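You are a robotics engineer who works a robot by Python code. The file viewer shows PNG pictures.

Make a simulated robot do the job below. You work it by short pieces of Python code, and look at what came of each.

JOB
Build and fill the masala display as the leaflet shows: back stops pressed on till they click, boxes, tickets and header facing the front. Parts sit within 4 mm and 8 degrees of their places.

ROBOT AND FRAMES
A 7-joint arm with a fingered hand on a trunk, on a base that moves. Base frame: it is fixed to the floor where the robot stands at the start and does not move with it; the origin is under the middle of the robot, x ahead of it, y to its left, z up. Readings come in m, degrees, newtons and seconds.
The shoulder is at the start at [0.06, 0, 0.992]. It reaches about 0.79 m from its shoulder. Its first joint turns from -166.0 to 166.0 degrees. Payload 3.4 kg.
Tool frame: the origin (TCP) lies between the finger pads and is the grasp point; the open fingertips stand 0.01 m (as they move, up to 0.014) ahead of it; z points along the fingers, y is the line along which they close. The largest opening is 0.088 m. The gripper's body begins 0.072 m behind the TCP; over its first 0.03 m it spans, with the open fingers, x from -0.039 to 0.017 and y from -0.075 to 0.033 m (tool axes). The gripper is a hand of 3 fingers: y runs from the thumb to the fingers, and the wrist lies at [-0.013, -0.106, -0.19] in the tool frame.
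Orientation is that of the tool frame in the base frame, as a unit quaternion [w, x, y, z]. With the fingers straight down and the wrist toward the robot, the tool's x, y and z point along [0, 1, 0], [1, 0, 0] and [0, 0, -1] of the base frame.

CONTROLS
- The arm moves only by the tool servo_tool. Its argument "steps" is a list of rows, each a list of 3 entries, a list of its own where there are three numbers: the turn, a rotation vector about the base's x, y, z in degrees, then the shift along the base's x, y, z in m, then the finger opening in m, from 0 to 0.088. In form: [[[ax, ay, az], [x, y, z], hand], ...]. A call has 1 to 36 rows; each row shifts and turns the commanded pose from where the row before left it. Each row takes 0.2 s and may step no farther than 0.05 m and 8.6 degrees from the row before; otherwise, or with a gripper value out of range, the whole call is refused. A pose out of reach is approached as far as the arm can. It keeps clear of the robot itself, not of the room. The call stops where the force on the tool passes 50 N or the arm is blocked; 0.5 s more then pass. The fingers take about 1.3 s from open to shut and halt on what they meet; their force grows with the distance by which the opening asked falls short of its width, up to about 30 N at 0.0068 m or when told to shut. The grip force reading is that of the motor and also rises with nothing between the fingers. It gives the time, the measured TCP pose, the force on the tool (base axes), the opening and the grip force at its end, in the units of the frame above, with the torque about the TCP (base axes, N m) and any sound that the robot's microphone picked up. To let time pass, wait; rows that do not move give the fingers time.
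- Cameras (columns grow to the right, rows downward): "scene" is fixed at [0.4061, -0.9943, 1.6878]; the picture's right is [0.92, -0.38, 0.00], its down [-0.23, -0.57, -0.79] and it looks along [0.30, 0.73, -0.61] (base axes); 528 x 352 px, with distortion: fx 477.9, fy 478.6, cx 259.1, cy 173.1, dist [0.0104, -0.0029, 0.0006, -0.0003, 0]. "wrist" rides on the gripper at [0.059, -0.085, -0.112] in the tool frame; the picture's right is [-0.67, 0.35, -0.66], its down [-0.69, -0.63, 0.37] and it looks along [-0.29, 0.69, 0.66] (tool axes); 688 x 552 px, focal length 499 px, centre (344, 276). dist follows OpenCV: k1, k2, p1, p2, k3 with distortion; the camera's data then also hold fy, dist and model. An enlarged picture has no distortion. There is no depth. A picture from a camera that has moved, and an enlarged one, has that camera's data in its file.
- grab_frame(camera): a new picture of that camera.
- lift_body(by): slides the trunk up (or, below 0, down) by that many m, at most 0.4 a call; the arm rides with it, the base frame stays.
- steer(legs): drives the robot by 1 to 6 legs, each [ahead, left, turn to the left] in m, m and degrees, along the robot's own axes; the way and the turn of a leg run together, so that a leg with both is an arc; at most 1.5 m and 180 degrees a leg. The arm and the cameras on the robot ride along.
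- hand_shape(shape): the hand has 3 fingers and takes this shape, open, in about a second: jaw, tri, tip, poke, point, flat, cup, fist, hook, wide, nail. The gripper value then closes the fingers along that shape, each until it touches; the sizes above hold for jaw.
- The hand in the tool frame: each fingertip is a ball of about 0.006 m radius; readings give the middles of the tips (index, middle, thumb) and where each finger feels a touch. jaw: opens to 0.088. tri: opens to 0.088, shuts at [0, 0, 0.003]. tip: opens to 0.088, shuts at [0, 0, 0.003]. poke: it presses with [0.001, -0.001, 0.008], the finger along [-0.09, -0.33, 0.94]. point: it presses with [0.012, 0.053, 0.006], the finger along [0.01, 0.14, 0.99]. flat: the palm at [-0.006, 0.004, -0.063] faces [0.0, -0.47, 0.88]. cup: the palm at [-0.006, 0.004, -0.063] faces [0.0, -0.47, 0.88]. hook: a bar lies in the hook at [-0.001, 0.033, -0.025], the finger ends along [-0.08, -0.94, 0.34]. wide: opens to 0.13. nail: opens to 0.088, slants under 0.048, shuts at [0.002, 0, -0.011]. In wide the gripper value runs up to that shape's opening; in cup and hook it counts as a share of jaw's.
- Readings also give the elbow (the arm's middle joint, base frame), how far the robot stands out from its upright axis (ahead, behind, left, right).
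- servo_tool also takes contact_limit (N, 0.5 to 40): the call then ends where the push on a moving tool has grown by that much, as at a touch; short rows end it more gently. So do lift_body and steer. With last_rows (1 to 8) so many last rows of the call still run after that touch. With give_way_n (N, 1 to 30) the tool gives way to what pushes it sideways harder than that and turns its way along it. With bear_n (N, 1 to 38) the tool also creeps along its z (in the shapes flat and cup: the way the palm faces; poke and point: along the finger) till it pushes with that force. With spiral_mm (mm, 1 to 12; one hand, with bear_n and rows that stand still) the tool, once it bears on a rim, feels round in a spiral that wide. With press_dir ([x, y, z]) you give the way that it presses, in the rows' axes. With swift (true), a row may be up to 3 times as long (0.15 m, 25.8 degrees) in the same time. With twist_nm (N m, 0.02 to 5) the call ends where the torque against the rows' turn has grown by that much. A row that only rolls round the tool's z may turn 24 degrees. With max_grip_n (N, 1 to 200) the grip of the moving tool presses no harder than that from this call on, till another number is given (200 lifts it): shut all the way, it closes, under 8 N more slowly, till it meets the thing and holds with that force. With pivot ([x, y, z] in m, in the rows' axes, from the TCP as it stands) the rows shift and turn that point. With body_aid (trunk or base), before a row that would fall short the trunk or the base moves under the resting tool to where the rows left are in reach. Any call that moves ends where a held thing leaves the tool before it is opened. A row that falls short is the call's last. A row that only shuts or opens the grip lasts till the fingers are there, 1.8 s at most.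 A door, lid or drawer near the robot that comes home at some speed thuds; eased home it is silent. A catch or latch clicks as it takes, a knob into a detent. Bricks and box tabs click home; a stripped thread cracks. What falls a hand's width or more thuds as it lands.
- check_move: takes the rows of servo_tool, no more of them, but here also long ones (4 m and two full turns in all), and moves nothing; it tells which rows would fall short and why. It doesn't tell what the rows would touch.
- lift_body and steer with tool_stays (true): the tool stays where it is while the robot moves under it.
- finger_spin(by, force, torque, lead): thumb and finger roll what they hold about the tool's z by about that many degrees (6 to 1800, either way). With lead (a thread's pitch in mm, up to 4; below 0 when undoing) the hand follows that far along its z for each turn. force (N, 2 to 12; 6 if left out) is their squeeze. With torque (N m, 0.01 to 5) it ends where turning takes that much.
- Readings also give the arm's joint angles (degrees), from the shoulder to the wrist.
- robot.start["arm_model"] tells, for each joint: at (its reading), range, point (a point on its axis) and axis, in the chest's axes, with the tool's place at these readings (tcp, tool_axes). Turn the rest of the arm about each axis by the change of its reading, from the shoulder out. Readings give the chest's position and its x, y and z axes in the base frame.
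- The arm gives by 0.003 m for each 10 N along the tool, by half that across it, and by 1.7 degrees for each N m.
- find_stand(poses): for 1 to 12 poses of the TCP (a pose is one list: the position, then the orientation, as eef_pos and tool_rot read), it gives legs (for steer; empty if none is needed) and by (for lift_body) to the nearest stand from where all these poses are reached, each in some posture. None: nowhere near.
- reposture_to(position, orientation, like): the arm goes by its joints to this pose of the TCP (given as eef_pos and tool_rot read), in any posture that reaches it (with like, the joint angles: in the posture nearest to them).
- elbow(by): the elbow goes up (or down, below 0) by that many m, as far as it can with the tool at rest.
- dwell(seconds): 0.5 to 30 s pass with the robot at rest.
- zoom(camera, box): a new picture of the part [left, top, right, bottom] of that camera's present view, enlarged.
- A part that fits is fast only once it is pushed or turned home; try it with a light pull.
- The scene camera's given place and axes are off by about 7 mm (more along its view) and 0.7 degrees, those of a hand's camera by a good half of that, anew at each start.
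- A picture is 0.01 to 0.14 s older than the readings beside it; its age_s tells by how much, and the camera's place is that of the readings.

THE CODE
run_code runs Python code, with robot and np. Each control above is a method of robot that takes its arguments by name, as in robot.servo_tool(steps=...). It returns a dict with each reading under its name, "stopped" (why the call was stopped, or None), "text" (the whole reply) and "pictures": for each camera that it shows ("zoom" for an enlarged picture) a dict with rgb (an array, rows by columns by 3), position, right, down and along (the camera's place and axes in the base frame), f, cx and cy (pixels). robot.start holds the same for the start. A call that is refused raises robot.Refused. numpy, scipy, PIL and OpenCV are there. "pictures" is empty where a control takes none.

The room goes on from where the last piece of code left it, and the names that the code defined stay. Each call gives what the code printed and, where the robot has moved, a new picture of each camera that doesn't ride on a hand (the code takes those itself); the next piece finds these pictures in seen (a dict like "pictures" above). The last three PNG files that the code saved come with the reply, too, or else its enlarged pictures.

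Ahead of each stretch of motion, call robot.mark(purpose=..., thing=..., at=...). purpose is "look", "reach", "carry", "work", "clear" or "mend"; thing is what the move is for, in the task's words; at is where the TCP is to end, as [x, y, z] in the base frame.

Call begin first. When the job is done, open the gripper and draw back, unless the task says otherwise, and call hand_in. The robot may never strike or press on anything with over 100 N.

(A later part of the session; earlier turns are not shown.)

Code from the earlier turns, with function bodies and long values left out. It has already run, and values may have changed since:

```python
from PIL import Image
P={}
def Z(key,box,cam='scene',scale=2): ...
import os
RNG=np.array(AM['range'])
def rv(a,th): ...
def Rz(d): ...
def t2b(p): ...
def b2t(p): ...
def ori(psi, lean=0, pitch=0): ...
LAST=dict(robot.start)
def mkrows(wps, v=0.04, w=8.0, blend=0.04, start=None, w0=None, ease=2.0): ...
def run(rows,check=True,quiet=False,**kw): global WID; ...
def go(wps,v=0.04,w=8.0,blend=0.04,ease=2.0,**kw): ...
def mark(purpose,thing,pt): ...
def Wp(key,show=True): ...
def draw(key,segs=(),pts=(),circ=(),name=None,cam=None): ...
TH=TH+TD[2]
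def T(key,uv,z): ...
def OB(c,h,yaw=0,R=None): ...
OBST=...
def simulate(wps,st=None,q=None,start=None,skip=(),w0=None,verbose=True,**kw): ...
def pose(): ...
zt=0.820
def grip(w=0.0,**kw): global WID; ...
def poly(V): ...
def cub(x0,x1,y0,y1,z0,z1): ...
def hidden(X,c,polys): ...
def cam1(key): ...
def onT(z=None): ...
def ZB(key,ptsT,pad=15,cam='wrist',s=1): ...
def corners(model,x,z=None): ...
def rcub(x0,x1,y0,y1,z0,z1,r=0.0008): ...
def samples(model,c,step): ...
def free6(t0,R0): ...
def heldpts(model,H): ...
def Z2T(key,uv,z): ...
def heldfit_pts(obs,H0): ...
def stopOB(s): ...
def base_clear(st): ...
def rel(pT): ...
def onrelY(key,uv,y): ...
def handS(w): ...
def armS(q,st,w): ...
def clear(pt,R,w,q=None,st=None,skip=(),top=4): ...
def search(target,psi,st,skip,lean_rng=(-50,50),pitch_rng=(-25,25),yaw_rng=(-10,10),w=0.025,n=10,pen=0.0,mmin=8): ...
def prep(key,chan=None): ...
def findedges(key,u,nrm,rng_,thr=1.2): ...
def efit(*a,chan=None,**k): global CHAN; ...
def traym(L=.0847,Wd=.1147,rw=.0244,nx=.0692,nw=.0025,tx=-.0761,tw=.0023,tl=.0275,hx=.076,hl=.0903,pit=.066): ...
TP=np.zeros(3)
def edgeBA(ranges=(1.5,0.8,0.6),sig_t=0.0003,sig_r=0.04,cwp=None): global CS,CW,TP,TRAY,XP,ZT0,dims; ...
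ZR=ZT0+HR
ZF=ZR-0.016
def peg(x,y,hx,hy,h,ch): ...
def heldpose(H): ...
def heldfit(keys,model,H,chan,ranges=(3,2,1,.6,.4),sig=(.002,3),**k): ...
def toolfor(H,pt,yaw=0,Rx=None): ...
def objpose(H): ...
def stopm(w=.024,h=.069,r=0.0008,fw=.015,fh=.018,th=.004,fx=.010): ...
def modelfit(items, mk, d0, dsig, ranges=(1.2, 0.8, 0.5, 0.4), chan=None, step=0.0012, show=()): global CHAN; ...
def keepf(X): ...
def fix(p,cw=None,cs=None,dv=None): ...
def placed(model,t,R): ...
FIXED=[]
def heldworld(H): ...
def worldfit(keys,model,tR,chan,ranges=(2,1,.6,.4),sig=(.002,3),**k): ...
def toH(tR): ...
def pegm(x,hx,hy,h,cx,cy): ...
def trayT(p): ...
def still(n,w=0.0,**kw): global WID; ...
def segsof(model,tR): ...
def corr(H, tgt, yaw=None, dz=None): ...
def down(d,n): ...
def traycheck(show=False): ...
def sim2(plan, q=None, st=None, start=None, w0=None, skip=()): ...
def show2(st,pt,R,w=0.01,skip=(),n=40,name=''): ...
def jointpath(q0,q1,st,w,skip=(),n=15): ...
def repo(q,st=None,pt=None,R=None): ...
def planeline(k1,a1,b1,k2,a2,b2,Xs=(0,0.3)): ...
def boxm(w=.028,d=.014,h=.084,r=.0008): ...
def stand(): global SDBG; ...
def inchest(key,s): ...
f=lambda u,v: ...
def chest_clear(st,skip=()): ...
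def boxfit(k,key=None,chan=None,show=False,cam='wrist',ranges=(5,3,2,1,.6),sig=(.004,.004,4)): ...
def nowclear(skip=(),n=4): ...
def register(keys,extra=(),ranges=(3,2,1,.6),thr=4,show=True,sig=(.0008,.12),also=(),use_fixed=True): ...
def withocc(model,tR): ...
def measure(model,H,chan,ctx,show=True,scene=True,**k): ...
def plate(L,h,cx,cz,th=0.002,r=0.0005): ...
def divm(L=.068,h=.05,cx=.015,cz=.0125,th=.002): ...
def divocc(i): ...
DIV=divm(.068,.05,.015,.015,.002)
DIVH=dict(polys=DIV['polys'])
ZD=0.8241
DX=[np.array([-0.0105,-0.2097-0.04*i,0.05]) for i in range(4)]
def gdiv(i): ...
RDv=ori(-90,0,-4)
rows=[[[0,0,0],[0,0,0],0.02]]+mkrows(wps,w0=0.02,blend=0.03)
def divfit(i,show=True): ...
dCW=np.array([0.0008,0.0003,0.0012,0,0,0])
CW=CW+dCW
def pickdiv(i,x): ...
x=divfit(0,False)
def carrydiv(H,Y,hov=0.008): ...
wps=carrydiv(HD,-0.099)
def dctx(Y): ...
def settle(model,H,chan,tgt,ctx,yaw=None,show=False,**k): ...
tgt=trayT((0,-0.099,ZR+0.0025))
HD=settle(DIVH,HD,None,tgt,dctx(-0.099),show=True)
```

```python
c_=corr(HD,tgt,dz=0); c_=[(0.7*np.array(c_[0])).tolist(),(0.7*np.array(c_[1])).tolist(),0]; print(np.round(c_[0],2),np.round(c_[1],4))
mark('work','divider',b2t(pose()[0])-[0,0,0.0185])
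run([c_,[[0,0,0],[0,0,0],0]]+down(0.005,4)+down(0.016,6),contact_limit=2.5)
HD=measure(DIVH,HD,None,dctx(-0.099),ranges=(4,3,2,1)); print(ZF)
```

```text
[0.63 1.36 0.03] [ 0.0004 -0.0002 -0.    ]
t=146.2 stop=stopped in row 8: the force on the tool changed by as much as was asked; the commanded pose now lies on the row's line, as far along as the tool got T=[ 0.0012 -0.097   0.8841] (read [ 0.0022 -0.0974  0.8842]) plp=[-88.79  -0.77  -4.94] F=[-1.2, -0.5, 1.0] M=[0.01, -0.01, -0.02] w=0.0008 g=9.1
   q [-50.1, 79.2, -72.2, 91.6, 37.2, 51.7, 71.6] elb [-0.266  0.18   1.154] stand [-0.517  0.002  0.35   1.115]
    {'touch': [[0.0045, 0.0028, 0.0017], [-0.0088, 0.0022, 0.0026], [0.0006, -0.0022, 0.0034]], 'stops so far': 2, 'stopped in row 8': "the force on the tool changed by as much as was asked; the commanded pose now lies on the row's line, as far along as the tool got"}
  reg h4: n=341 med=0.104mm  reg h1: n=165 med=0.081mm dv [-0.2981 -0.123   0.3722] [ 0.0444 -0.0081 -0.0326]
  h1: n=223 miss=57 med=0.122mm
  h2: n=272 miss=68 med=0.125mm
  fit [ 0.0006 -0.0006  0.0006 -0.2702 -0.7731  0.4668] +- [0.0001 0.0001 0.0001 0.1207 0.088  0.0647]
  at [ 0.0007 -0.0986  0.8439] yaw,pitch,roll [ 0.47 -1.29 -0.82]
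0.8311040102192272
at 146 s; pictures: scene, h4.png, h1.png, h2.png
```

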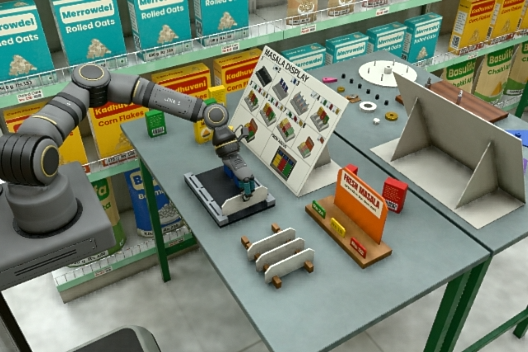

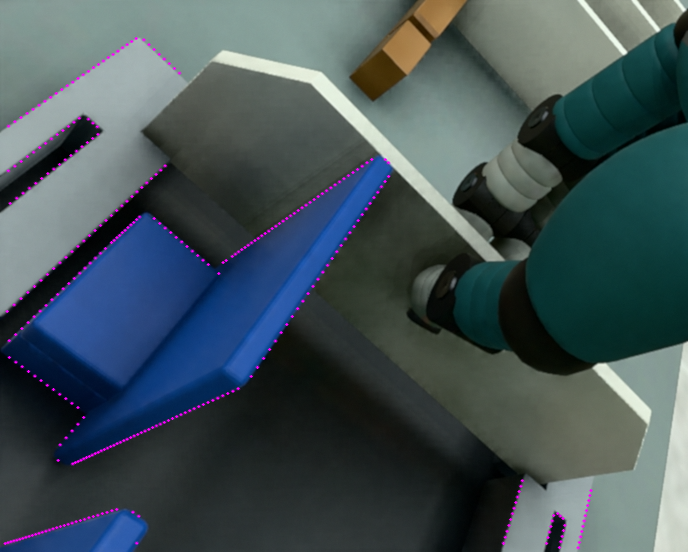

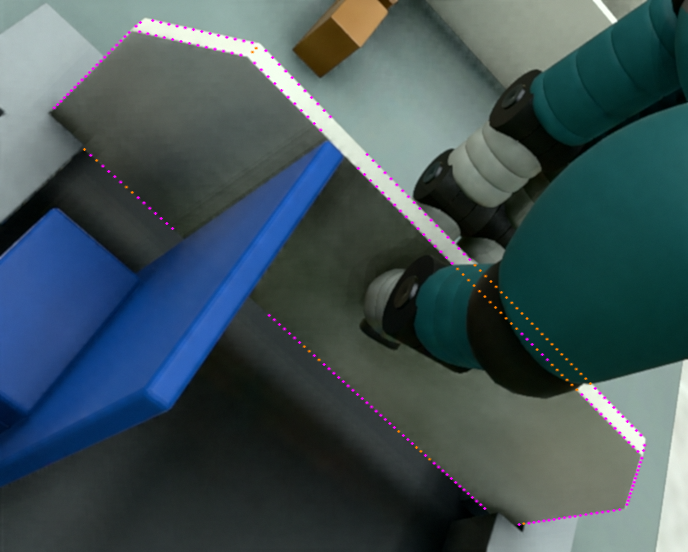

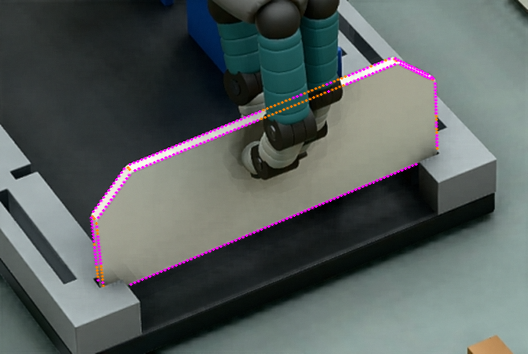

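```python
run([[[0,0,0],(Rz(TH)@np.array([-0.0008,0,-0.001])).tolist(),0]]+down(0.014,6),contact_limit=4)
HD=measure(DIVH,HD,None,dctx(-0.099),ranges=(4,3,2,1),show=False); print(ZF)
```

```text
t=147.8 stop=stopped in row 5: the force on the tool changed by as much as was asked; the commanded pose now lies on the row's line, as far along as the tool got T=[ 0.002  -0.098   0.8779] (read [ 0.0007 -0.0971  0.8772]) plp=[-88.75  -0.8   -4.87] F=[-0.5, 0.2, -0.5] M=[-0.03, -0.03, 0.0] w=0.0 g=9.4
   q [-50.0, 79.6, -71.5, 91.7, 37.4, 51.0, 71.9] elb [-0.265  0.181  1.151] stand [-0.517  0.001  0.353  1.115]
    {'touch': [[0.0057, 0.0024, 0.0028], [-0.0093, 0.0023, 0.0027], [0.0005, -0.0019, 0.0023]], 'stops so far': 2, 'stopped in row 5': "the force on the tool changed by as much as was asked; the commanded pose now lies on the row's line, as far along as the tool got"}
  reg h4: n=349 med=0.086mm  reg h1: n=167 med=0.060mm dv [0.4026 1.5636 0.6734] [ 0.082  -0.0009 -0.0079]
  h1: n=210 miss=57 med=0.130mm
  h2: n=253 miss=71 med=0.120mm
  fit [-0.0017  0.0004 -0.0008  0.4403  0.4827 -0.5367] +- [0.0001 0.0001 0.0001 0.1199 0.0905 0.0671]
  at [-0.0002 -0.0989  0.8368] yaw,pitch,roll [-0.05 -0.85 -0.24]
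0.8311040102192272
at 148 s; pictures: scene, h1.png, h4.png, h2.png
```

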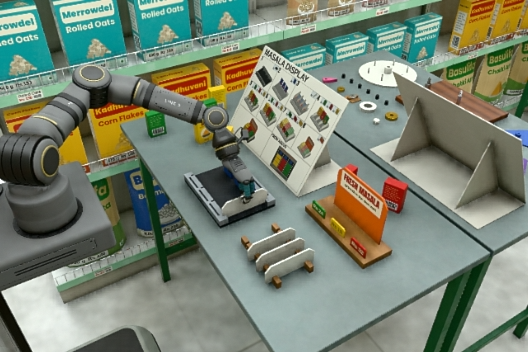

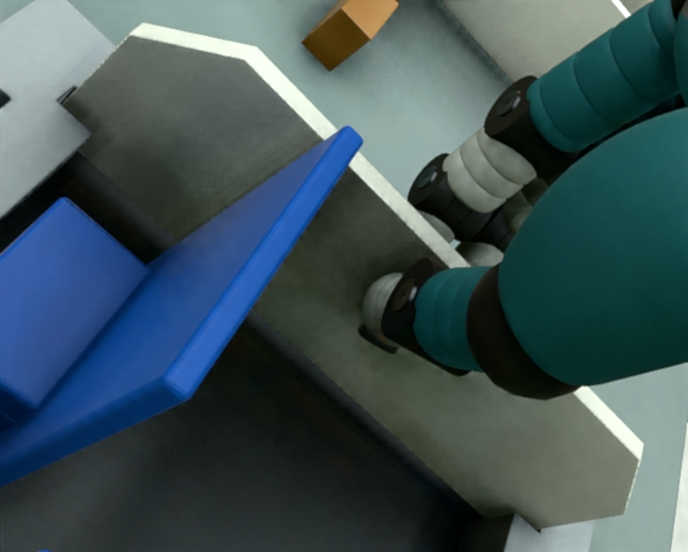

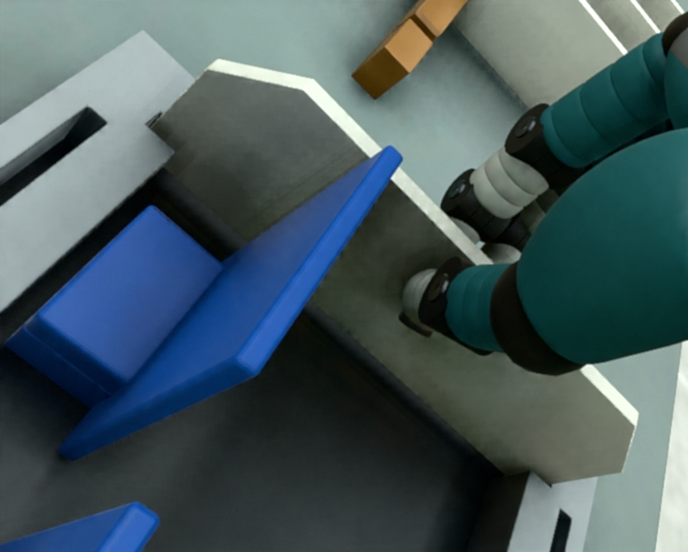

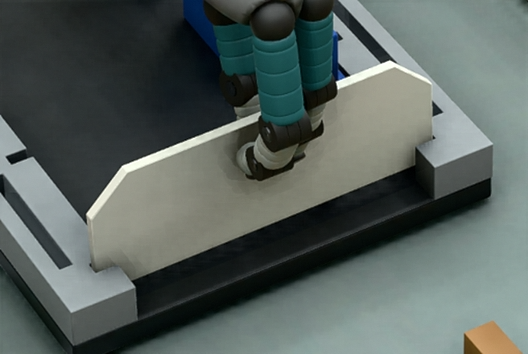

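```python
def bright(key,g=0.5):
    im=np.array(Image.open(key+'.png')).astype(float)/255; Image.fromarray((im**g*255).astype(np.uint8)).save(key+'.png')
Z('t0',[226,156,240,170]); draw('t0',segs=[(t2b(trayT((0.06,y,ZF))),t2b(trayT((0.06,y,ZF+0.004)))) for y in (0.094,0.104)]); bright('t0')
ZB('t1',[(0.05,-0.11,ZF),(0.07,-0.085,ZR),(0.03,-0.099,ZF)],pad=5,s=1); bright('t1')
P['h3']['s']=1; draw('h3',segs=[(t2b(trayT((0.06,y,ZF))),t2b(trayT((0.06,y,ZF+0.004)))) for y in (0.094,0.104)]); bright('h3',0.45)
```

```text
at 148 s; pictures: t0.png, t1.png, h3.png
```

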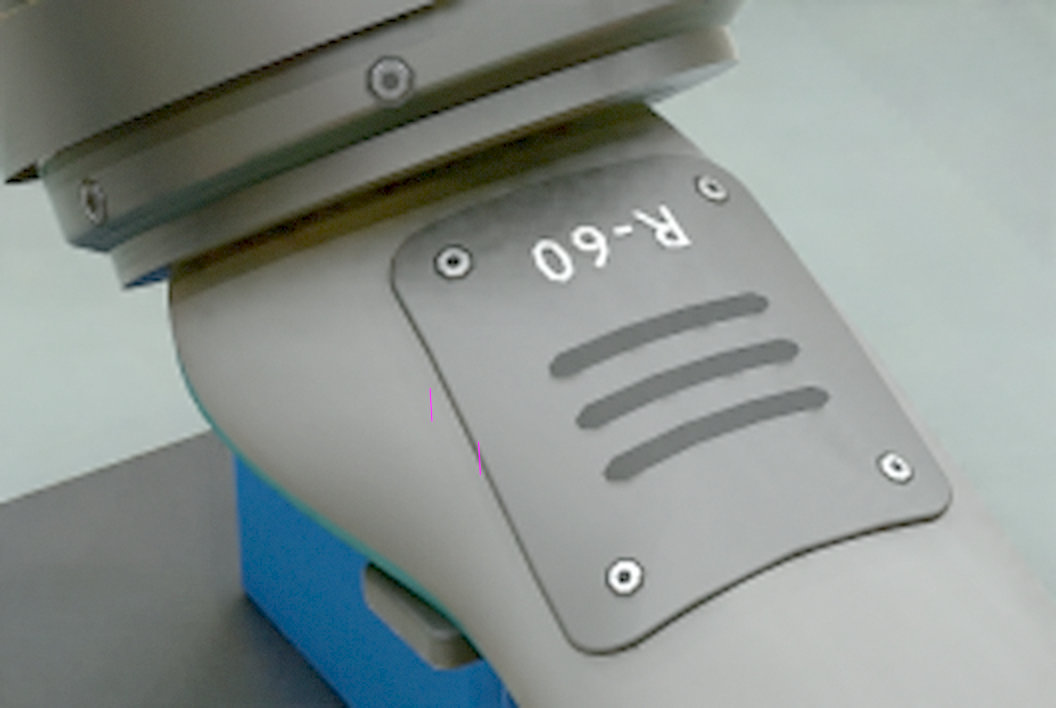

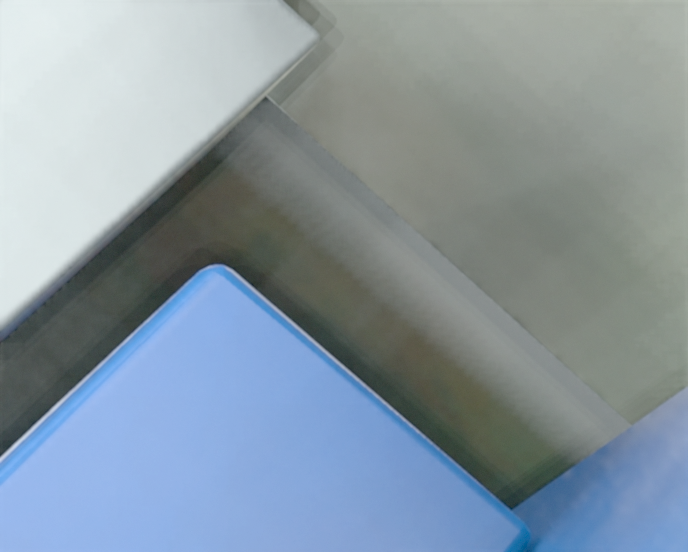

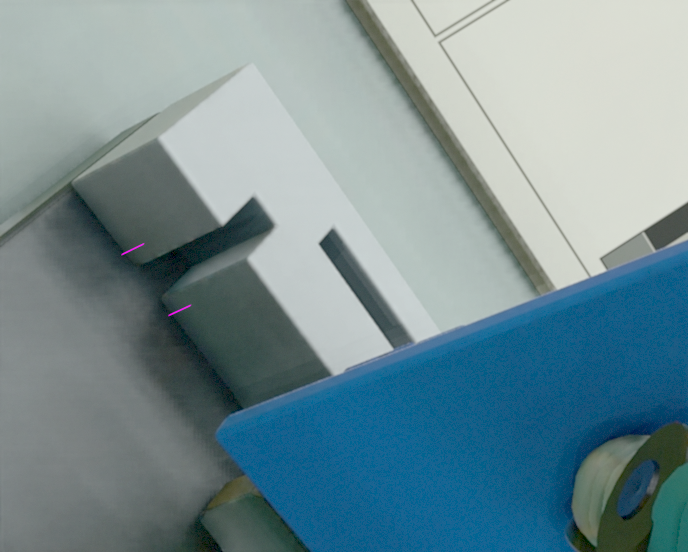

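```python
run(down(0.009,5),contact_limit=6)
HD=measure(DIVH,HD,None,dctx(-0.099),ranges=(4,3,2,1),show=False); print(ZF)
```

```text
t=149.8 stop=stopped in row 5: the force on the tool changed by as much as was asked; the commanded pose now lies on the row's line, as far along as the tool got T=[ 0.0012 -0.0972  0.8717] (read [ 0.002  -0.0966  0.8713]) plp=[-88.69  -0.79  -4.93] F=[0.2, 0.0, 1.8] M=[0.0, 0.0, 0.01] w=0.0 g=9.0
   q [-49.7, 80.3, -70.9, 91.2, 37.5, 50.6, 72.5] elb [-0.267  0.18   1.147] stand [-0.517  0.002  0.35   1.115]
    {'touch': [[0.0061, 0.0014, 0.0031], [-0.0092, 0.0022, 0.0025], [0.0005, -0.0013, 0.0029]], 'stops so far': 2, 'stopped in row 5': "the force on the tool changed by as much as was asked; the commanded pose now lies on the row's line, as far along as the tool got"}
  reg h4: n=359 med=0.098mm  reg h1: n=185 med=0.077mm dv [-0.4091  0.1979  0.6808] [-0.0109  0.006   0.0269]
  h1: n=205 miss=51 med=0.115mm
  h2: n=252 miss=59 med=0.139mm
  fit [ 0.0013 -0.0006  0.0003 -0.7861  0.7272  0.0494] +- [0.0001 0.0001 0.0001 0.1191 0.0867 0.0653]
  at [ 0.0003 -0.0989  0.831 ] yaw,pitch,roll [ 0.07 -0.02 -0.96]
0.8311040102192272
at 150 s; pictures: scene, h1.png, h4.png, h2.png
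```

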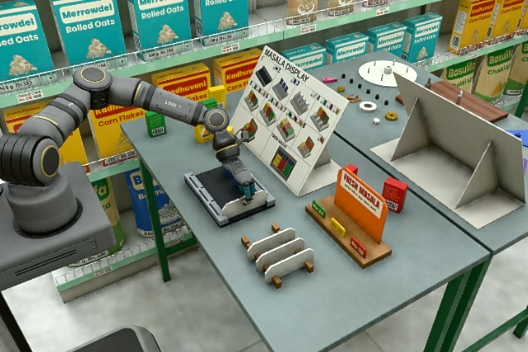

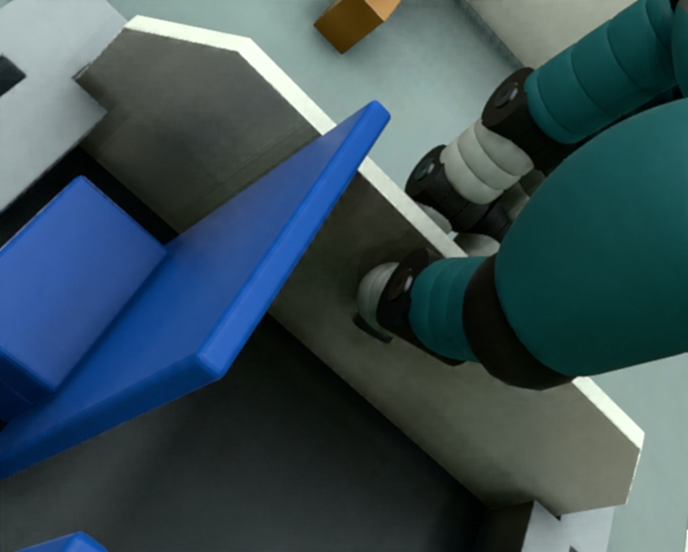

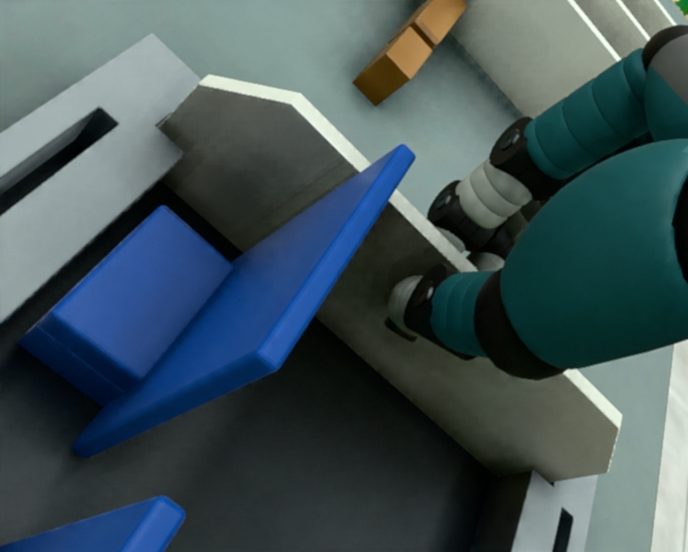

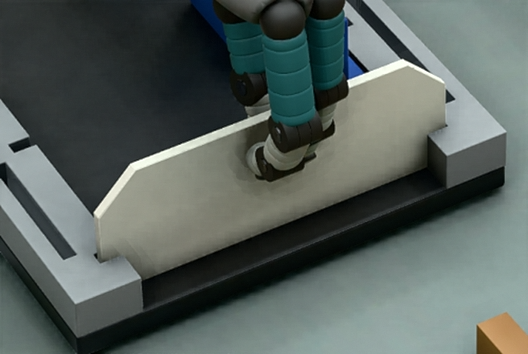

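```python
def seated_div(Y):
    FIXED.append((DIVH,t2b(trayT((0,Y,ZF))),Rz(TH+TP[2]))); OBST[f'div{Y}']=OB(trayT((0,Y,ZF+.025)),[.068,.002,.025])
def nextdiv(i,Y):
    p=b2t(pose()[0]); mark('clear','divider',p+[0,0,0.04])
    top=0.91 if p[1]<-0.09 else 0.94
    wps=[(np.r_[p[:2],top+0.01],None,0.018),(np.r_[gdiv(i)[:2],top+0.01],RDv,0.018),(gdiv(i)+[0,0,0.033],RDv,0.018)]
    simulate(wps,w0=0.016,skip=['tray','table'])
    rows=[[[0,0,0],[0,0,0],0.016]]+mkrows(wps,w0=0.016,blend=0.02)
    mark('reach','divider',gdiv(i)); run(rows)
    x=divfit(i,False); os.remove('b1.png')
    H=pickdiv(i,x)
    p=b2t(pose()[0]); tgt=trayT((0,Y,ZR+0.006)); pt,R=toolfor(H,tgt,TP[2])
    mark('carry','divider',pt-[0,0,0.022])
    wps=[(np.r_[p[:2],0.968],None,0),(np.r_[pt[:2],0.968],R,0),(pt,R,0)]
    simulate(wps,skip=['tray','table','rackbars'],blend=0.018)
    go(wps,v=0.03,blend=0.018,ease=2.5)
    H=measure(DIVH,H,None,dctx(Y),ranges=(5,4,3,2,1)); print('err',((objpose(H)[0]-tgt)*1000).round(2)); return H
seated_div(-0.099)
HD=nextdiv(1,-0.033)
```

```text
8 rows; q [-28.  75. -70.  89.  39.  40.  56.] margin 39 elb [-0.22  0.09  1.17] [(0.004, 'fingers', 'div-0.099'), (0.006, 'thumb', 'div-0.099'), (0.014, 'thumb', 'd1'), (0.015, 'fingers', 'd1'), (0.022, 'fingers', 'd2'), (0.022, 'thumb', 'stopR')]
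t=153.1 stop=None T=[-0.0122 -0.2501  0.8956] (read [-0.0109 -0.2514  0.8948]) plp=[-89.69  -0.27  -4.  ] F=[0.1, 0.0, 0.0] M=[0.02, 0.0, -0.02] w=0.0163 g=0.1
   q [-28.0, 74.3, -69.4, 89.8, 38.4, 40.1, 55.0] elb [-0.22   0.094  1.172] stand [-0.517  0.001  0.35   1.116]
    {'stops so far': 2}
  b1: n=202 miss=54 med=0.107mm
  fit [-0.0106 -0.2486  0.1192 -0.0004] +- [0.0001 0.0001 0.0768 0.0001]
t=155.5 stop=None T=[-0.0063 -0.2471  0.8613] (read [-0.0072 -0.2484  0.8619]) plp=[-90.26   0.47  -3.85] F=[0.6, 0.0, -0.1] M=[-0.01, 0.0, -0.02] w=0.0003 g=9.1
   q [-26.7, 78.3, -66.6, 87.7, 39.8, 37.9, 58.2] elb [-0.212  0.09   1.156] stand [-0.517  0.001  0.35   1.115]
    {'mean force': [0.12, 0.07, 0.05], 'touch': [[0.0039, 0.002, 0.0029], [-0.009, 0.0025, 0.003], [0.0, -0.0022, 0.0035]], 'stops so far': 2}
[[0.0056, 0.0055, 0.0034], [-0.0086, 0.0061, 0.0032], [0.0006, -0.0059, 0.002]]
  b1: n=182 miss=59 med=0.153mm
  fit [ 0.0013  0.001  -0.0001 -0.7562 -0.1234  0.038 ] +- [0.0001 0.0004 0.0004 0.3566 0.4226 0.2975]
  at [-0.0091 -0.2478  0.8235] yaw,pitch,roll [ 0.16 -0.   -0.77]
12 rows; q [-57.  79. -73.  90.  37.  59.  79.] margin 39 elb [-0.29  0.2   1.16] [(0.016, 'fingers', 'stopR'), (0.021, 'fingers', 'd2'), (0.021, 'fingers', 'stopM'), (0.021, 'thumb', 'stopM'), (0.026, 'thumb', 'stopR'), (0.039, 'thumb', 'd2')]
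t=159.2 stop=None T=[-0.0006 -0.033   0.8914] (read [ 0.     -0.0312  0.8918]) plp=[-90.15   0.15  -3.23] F=[0.5, -0.1, -0.2] M=[0.04, 0.03, -0.01] w=0.0 g=9.0
   q [-57.1, 78.3, -72.7, 90.2, 36.5, 58.3, 78.8] elb [-0.294  0.201  1.16 ] stand [-0.517  0.001  0.353  1.115]
    {'heard': 'thud', 'stops so far': 2}
  reg h4: n=549 med=0.100mm  reg h1: n=250 med=0.094mm dv [-1.0972  0.9247 -0.6428] [ 0.1588 -0.0138 -0.0177]
  h1: n=64 miss=244 med=0.313mm
  h2: n=31 miss=307 med=0.277mm
  fit [ 0.0002 -0.0023 -0.0002 -5.2082 -2.8442 -2.0228] +- [0.0003 0.0002 0.0002 0.3532 0.2301 0.2252]
  at [-0.0037 -0.0356  0.8535] yaw,pitch,roll [-1.71 -1.77 -5.7 ]
err [-3.62 -3.03  0.36]
at 159 s; pictures: scene, h4.png, h1.png, h2.png
```

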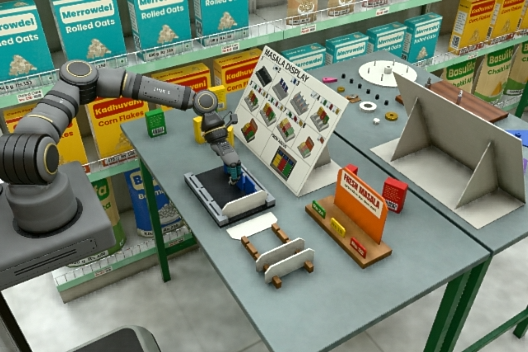

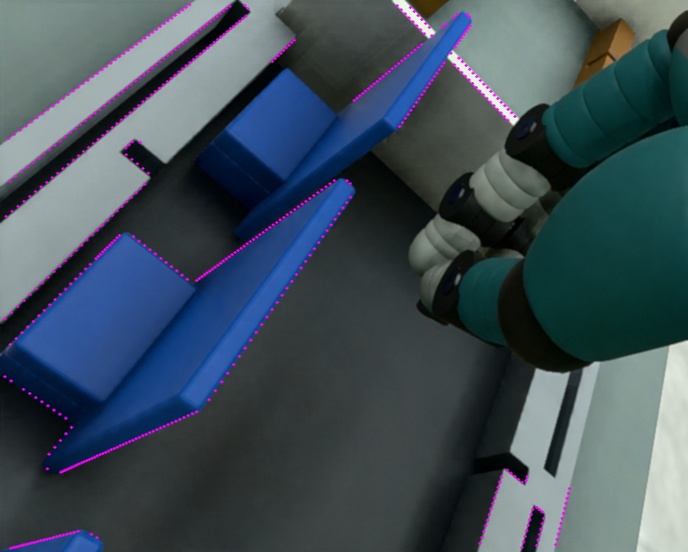

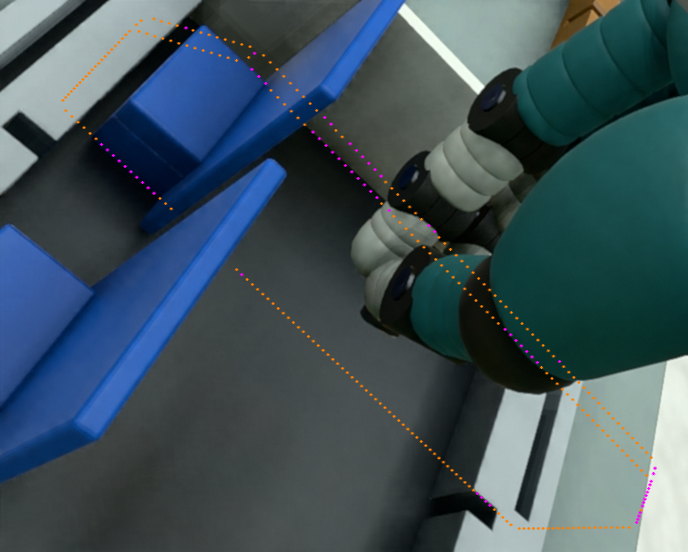

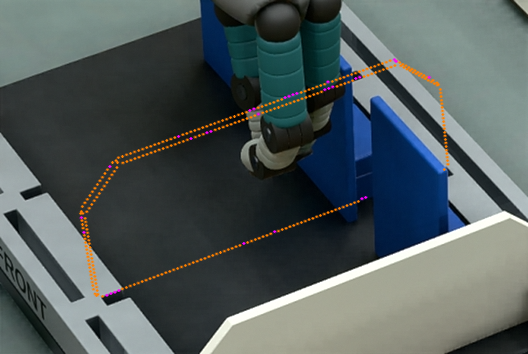

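```python
print(LAST['text'])
Z('t0',[215,195,325,295]); Z('t1',[222,205,282,248]); traycheck(); Wp('w22');
```

```text
time_s: 159.2
eef_pos: [0.705, -0.0319, 0.8918]
tool_rot: [0.028, 0.997, 0.076, 0.004]
contact_force: [0.5, -0.1, -0.2]
moment: [0.04, 0.03, -0.01]
width: 0.0
grasp_force: 9.0
shape: jaw
fingertips: [[0.0058, 0.0032, 0.0019], [-0.0089, 0.0044, 0.0015], [-0.0007, -0.0018, 0.0011]]
joint angles: [-57.1, 78.3, -72.7, 90.2, 36.5, 58.3, 78.8]
elbow: [0.3792, 0.1529, 1.1595]
joints allow a turn about the tool's z of: [100.0, -280.0]
trunk travel left (down, up): [-0.588, 0.002]
robot x, y, heading: [0.189, -0.079, 9.2]
stands out: [0.594, 0.27, 0.273, 0.272]
chest position: [0.1898, -0.0786, 1.1148]
chest axes: [[0.9873, 0.1586, 0.0], [-0.1586, 0.9873, -0.001], [-0.0002, 0.001, 1.0]]
heard: thud
stops so far: 2
  tr: n=855 miss=131 med=0.074mm
  fit [-0.0001  0.0005  0.0757] +- [0.     0.0001 0.028 ]
at 159 s; pictures: t0.png, t1.png, w22.png
```

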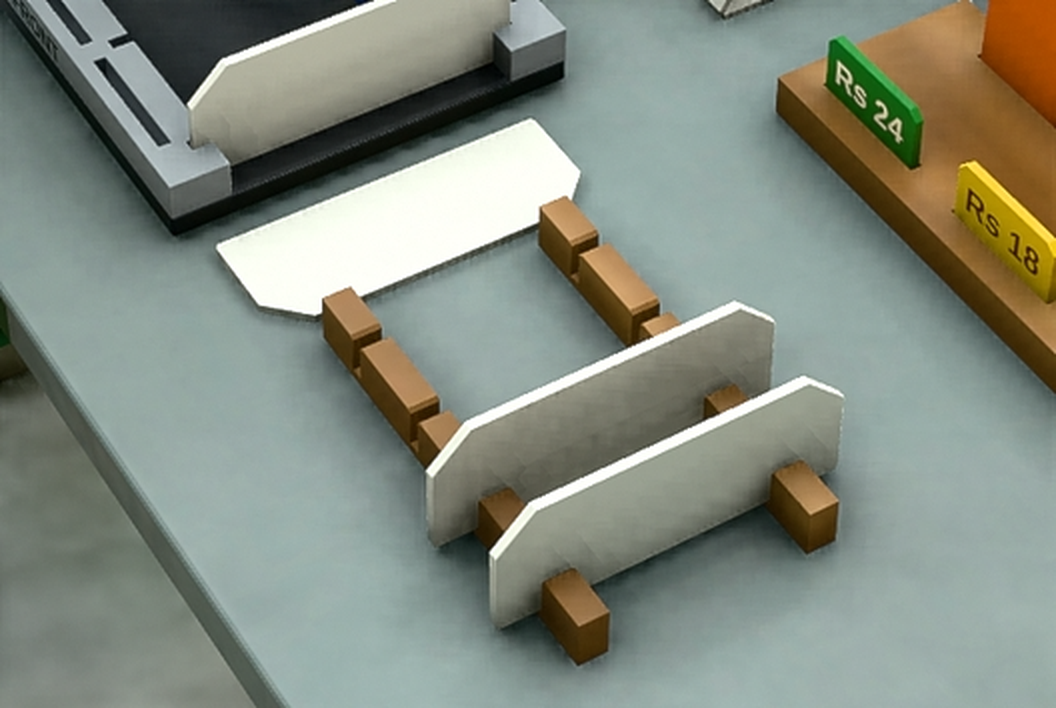

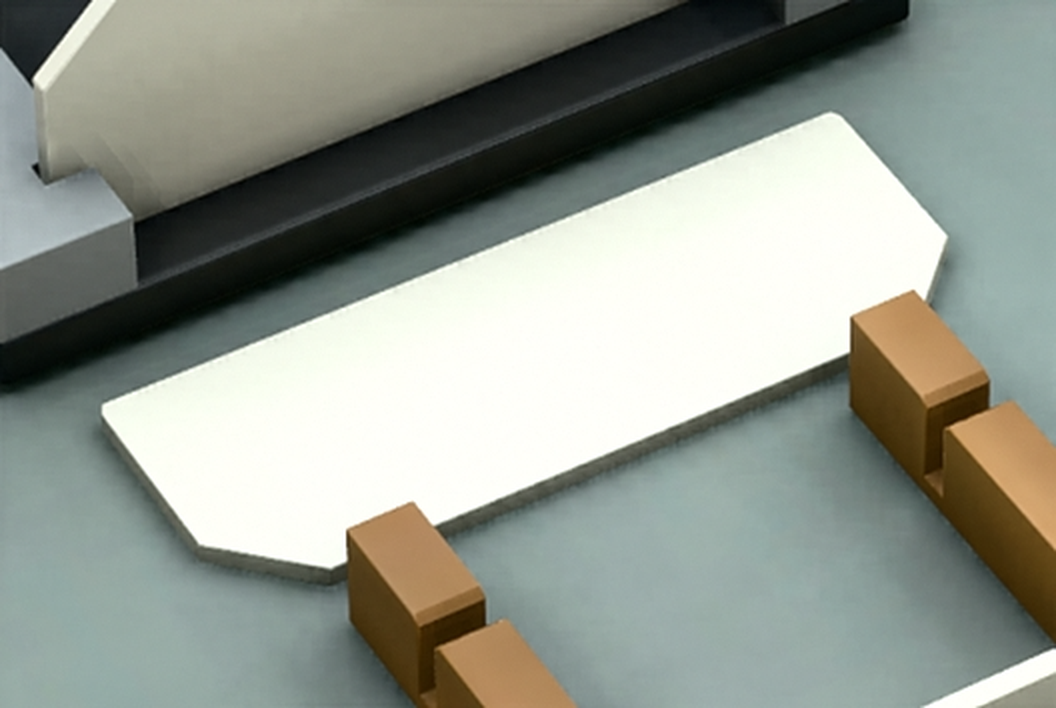

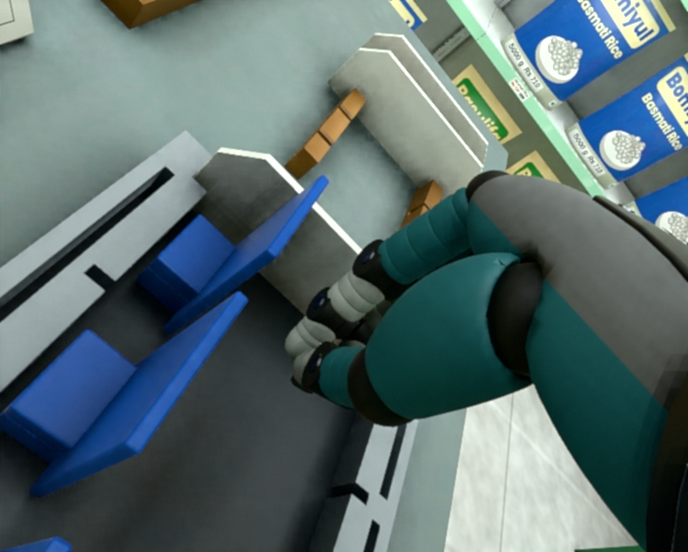

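```python
RFLAT=rv(np.array([1.,0,0]),np.radians(90))  # plate's top edge toward -Y, lying flat
def flatpose(x,k=None): return t2b([x[0],x[1],zt+0.002]),Rz(TH+x[2])@RFLAT
print(T('t1',(104,404),zt+.004),T('t1',(836,112),zt+.004),T('t1',(330,567),zt+.004),'bar ends',T('t1',(347,530),zt+.02),T('t1',(414,502),zt+.02),T('t1',(851,318),zt+.02),T('t1',(914,291),zt+.02))
a,b=T('t1',(104,404),zt+.004),T('t1',(836,112),zt+.004)
xF=efit(['t1'],DIVH,flatpose,[(a[0]+b[0])/2,(a[1]+b[1])/2,np.degrees(np.arctan2(b[1]-a[1],b[0]-a[0]))],[.003,.003,2],ranges=(3,2,1))
Z('t2',[150,170,260,330],scale=1)
print('edge',[T('S0',uv,zt) for uv in [(121,125),(270,350)]],T('w21',(423,550),zt),T('w21',(441,435),zt),T('w13',(155,345),zt))
cF=np.array([xF[0],xF[1],zt+0.004])+Rz(xF[2])@np.array([0,-0.0245,0]); print(cF)
RP=ori(-90+xF[2],0,-2)
p=b2t(pose()[0])
wps=[(p+[0,0,0.04],None,0.01),(cF+[0,0,0.105],RP,0.02),(cF+[0,0,0.018],RP,0.02)]
q_,c_=simulate(wps,skip=['tray','table','rackbars'])
q_,c_=simulate([(np.r_[-0.13,cF[1]+0.004,cF[2]+0.009],RP,0.02)],q=q_,start=c_,skip=['table','rackbars'],w0=0.02)
st=stand(); OBST['chest']=OB(np.array([st[0],st[1],st[3]])+Rz(st[2])@np.array([0.0375,0.036,-0.197]),[0.1425,0.152,0.04],st[2])
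for ap in (35,45):
    Rg=Rz(TH)@RFLAT@Rz(-TH)@ori(-90,90-ap,-3); gF=np.array([-0.172,cF[1]-0.006,zt+0.002]); zz=(Rz(-TH)@Rg)[:,2]; print(ap,zz,(Rz(-TH)@Rg)[:,1])
    q2,c2=simulate([((-0.14,cF[1],0.88),ori(-90,10,-10),0.022),(gF-0.05*zz+[0,0,0.02],Rg,0.024),(gF-0.04*zz,Rg,0.024),(gF,Rg,0.022)],q=q_,start=c_,skip=['rackbars'],w0=0.02)
    simulate([(gF+[0,0,0.05],None,0),((-0.10,-0.16,0.95),ori(-90,90-ap,-3),0),((-0.042,-0.033,0.95),None,0),((-0.042,-0.033,0.865),None,0)],q=q2,start=c2,skip=['rackbars','tray'],w0=0)
```

```text
[-0.0734 -0.1284  0.824 ] [ 0.0607 -0.1297  0.824 ] [-0.06   -0.1777  0.824 ] bar ends [-0.0611 -0.1862  0.84  ] [-0.0495 -0.1862  0.84  ] [ 0.0286 -0.1862  0.84  ] [ 0.0402 -0.1861  0.84  ]
  t1: n=285 miss=73 med=0.073mm
  fit [-0.0069 -0.1283 -0.3512] +- [0.0001 0.0001 0.102 ]
edge [array([-0.149 ,  0.5161,  0.82  ]), array([-0.1549, -0.478 ,  0.82  ])] [-0.1488 -0.2283  0.82  ] [-0.1459 -0.2962  0.82  ] [-0.1499  0.2084  0.82  ]
[-0.007  -0.1528  0.824 ]
8 rows; q [-40.  80. -66.  92.  41.  43.  67.] margin 38 elb [-0.24  0.15  1.15] [(0.007, 'thumb', 'div-0.099'), (0.02, 'fingers', 'stopR'), (0.025, 'fingers', 'stopM'), (0.025, 'thumb', 'stopM'), (0.029, 'thumb', 'stopR'), (0.03, 'cam', 'stopR')]
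6 rows; q [-53.  69. -62. 124.  46.  25.  58.] margin 23 elb [-0.28  0.18  1.19] [(0.003, 'thumb', 'div-0.099'), (0.005, 'thumb', 'tray'), (0.027, 'cam', 'stopR'), (0.028, 'palm', 'div-0.099'), (0.036, 'wrist', 'div-0.099'), (0.037, 'thumb', 'stopR')]
35 [ 0.818   0.5728 -0.0523] [-0.0429 -0.03   -0.9986]
19 rows; q [ 89.  57.  22. 123.  57.  34.  15.] margin 6 elb [-0.44 -0.23  1.23] [(0.008, 'thumb', 'table'), (0.009, 'fingers', 'table'), (0.04, 'thumb', 'tray'), (0.053, 'thumb', 'div-0.099'), (0.056, 'cam', 'div-0.099'), (0.058, 'fingers', 'tray')]
  IK fails at [-0.1364 -0.1594  0.9105] [-93.4   61.11  24.85] [ 72.  21.  28. 147. 145.  22. -63.]
20 rows; q [ 72.  21.  28. 147. 145.  22. -63.] margin 1 elb [-0.4  -0.11  1.35] [(0.01, 'fingers', 'table'), (0.019, 'thumb', 'table'), (0.06, 'wrist', 'chest'), (0.064, 'palm', 'table'), (0.081, 'fore', 'chest'), (0.086, 'palm', 'chest')]
45 [ 0.7061  0.7061 -0.0523] [-0.037  -0.037  -0.9986]
18 rows; q [ 58.  55.  -5. 116.  69.  57.  10.] margin 8 elb [-0.33 -0.2   1.24] [(0.008, 'thumb', 'table'), (0.009, 'fingers', 'table'), (0.04, 'thumb', 'tray'), (0.054, 'thumb', 'div-0.099'), (0.056, 'cam', 'div-0.099'), (0.056, 'palm', 'table')]
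  IK fails at [-0.1239 -0.1595  0.924 ] [-92.4   47.33  19.58] [ 18.  12. -14. 147. 164.  17. -77.]
20 rows; q [ 18.  12. -14. 147. 164.  17. -77.] margin 1 elb [-0.38 -0.03  1.36] [(0.009, 'fingers', 'table'), (0.019, 'thumb', 'table'), (0.057, 'palm', 'table'), (0.08, 'thumb', 'div-0.099'), (0.085, 'fingers', 'div-0.099'), (0.086, 'wrist', 'chest')]
at 159 s; pictures: t1.png, t2.png
```

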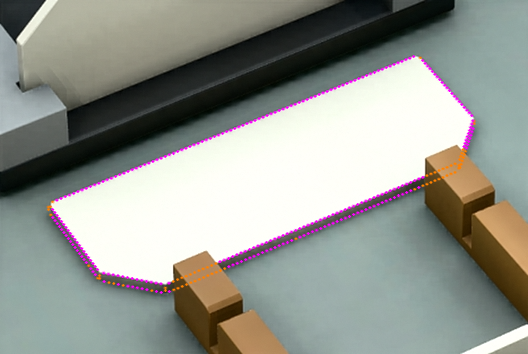

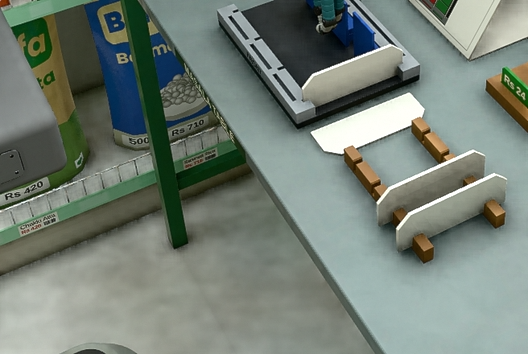

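```python
import inspect
print(RFLAT, RNG)
ZB('now',np.array([[-0.18,-0.42,0.82],[0.12,0.14,0.9],[-0.18,0.14,0.82],[0.12,-0.42,0.9]]),10)
```

```text
[[ 1.  0.  0.]
 [ 0.  0. -1.]
 [ 0.  1.  0.]] [[-164.  164.]
 [ -84.  118.]
 [-147.  147.]
 [   2.  147.]
 [-164.  164.]
 [-115.  115.]
 [-172.  172.]]
at 159 s; pictures: now.png
```

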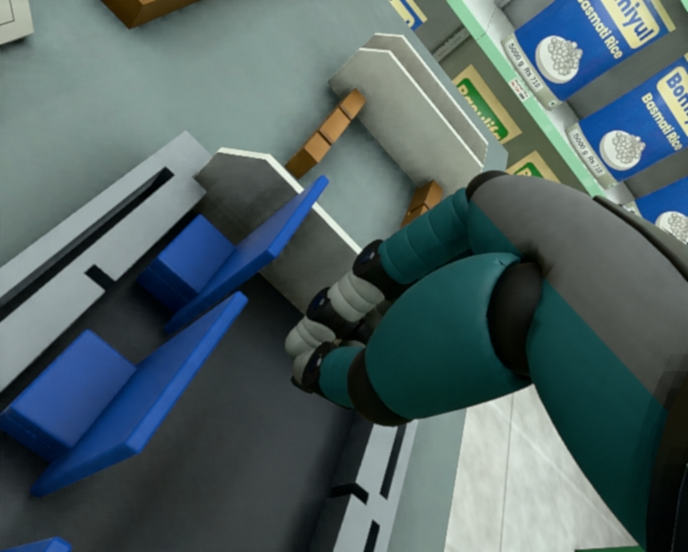

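```python
ZB('now',np.array([[-0.18,-0.42,0.82],[0.12,0.14,0.9],[-0.18,0.14,0.82],[0.12,-0.42,0.9]]),10,cam='scene',s=2)
p=dict(robot.grab_frame(camera='scene')['pictures']['scene']); Image.fromarray(p['rgb']).resize((1056,704),Image.LANCZOS).save('full.png')
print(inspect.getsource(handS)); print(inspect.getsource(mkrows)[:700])
for k,o in OBST.items(): print(k,o[0].round(3),o[1].round(3))
```

```text
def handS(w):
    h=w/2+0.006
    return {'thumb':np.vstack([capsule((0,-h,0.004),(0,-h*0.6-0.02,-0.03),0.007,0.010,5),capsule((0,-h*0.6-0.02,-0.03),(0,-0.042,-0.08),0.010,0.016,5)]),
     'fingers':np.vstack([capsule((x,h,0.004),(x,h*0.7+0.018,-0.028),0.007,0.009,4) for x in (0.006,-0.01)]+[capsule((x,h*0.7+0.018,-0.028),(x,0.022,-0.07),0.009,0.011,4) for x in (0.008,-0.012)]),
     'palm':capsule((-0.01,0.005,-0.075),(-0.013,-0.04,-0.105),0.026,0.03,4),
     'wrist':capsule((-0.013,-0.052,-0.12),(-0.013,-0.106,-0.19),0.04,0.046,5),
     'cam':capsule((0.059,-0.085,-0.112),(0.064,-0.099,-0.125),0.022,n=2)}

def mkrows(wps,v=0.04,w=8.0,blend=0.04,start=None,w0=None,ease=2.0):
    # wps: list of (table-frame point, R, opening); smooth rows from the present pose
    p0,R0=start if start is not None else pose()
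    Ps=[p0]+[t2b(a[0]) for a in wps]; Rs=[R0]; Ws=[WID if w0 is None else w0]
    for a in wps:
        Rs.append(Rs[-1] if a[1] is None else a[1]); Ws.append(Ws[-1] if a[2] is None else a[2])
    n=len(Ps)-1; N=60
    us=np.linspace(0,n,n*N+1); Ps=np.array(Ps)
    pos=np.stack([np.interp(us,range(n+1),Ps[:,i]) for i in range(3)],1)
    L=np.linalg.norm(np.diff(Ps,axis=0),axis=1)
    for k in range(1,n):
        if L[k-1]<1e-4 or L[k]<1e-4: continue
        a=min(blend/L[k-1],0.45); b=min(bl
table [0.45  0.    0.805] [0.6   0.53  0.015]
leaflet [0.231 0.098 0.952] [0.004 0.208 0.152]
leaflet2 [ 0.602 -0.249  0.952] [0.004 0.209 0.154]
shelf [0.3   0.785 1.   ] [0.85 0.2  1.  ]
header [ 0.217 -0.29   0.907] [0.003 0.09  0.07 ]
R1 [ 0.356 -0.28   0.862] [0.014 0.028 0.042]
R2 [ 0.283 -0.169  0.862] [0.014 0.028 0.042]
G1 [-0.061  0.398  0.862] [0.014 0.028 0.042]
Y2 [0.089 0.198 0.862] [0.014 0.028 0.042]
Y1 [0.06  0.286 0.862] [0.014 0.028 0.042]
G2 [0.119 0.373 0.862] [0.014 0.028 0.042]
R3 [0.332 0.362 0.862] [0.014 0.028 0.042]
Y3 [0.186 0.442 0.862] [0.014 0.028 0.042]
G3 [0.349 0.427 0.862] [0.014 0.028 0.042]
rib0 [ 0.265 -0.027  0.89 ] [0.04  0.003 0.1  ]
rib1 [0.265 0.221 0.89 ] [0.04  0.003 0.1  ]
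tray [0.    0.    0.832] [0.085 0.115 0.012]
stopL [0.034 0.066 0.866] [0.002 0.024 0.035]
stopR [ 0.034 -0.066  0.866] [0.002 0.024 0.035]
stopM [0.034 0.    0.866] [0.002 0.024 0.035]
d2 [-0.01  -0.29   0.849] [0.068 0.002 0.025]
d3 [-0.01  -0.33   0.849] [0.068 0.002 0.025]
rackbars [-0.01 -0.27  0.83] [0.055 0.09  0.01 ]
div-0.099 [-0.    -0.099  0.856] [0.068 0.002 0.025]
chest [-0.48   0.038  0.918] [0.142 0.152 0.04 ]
at 159 s; pictures: now.png, full.png
```

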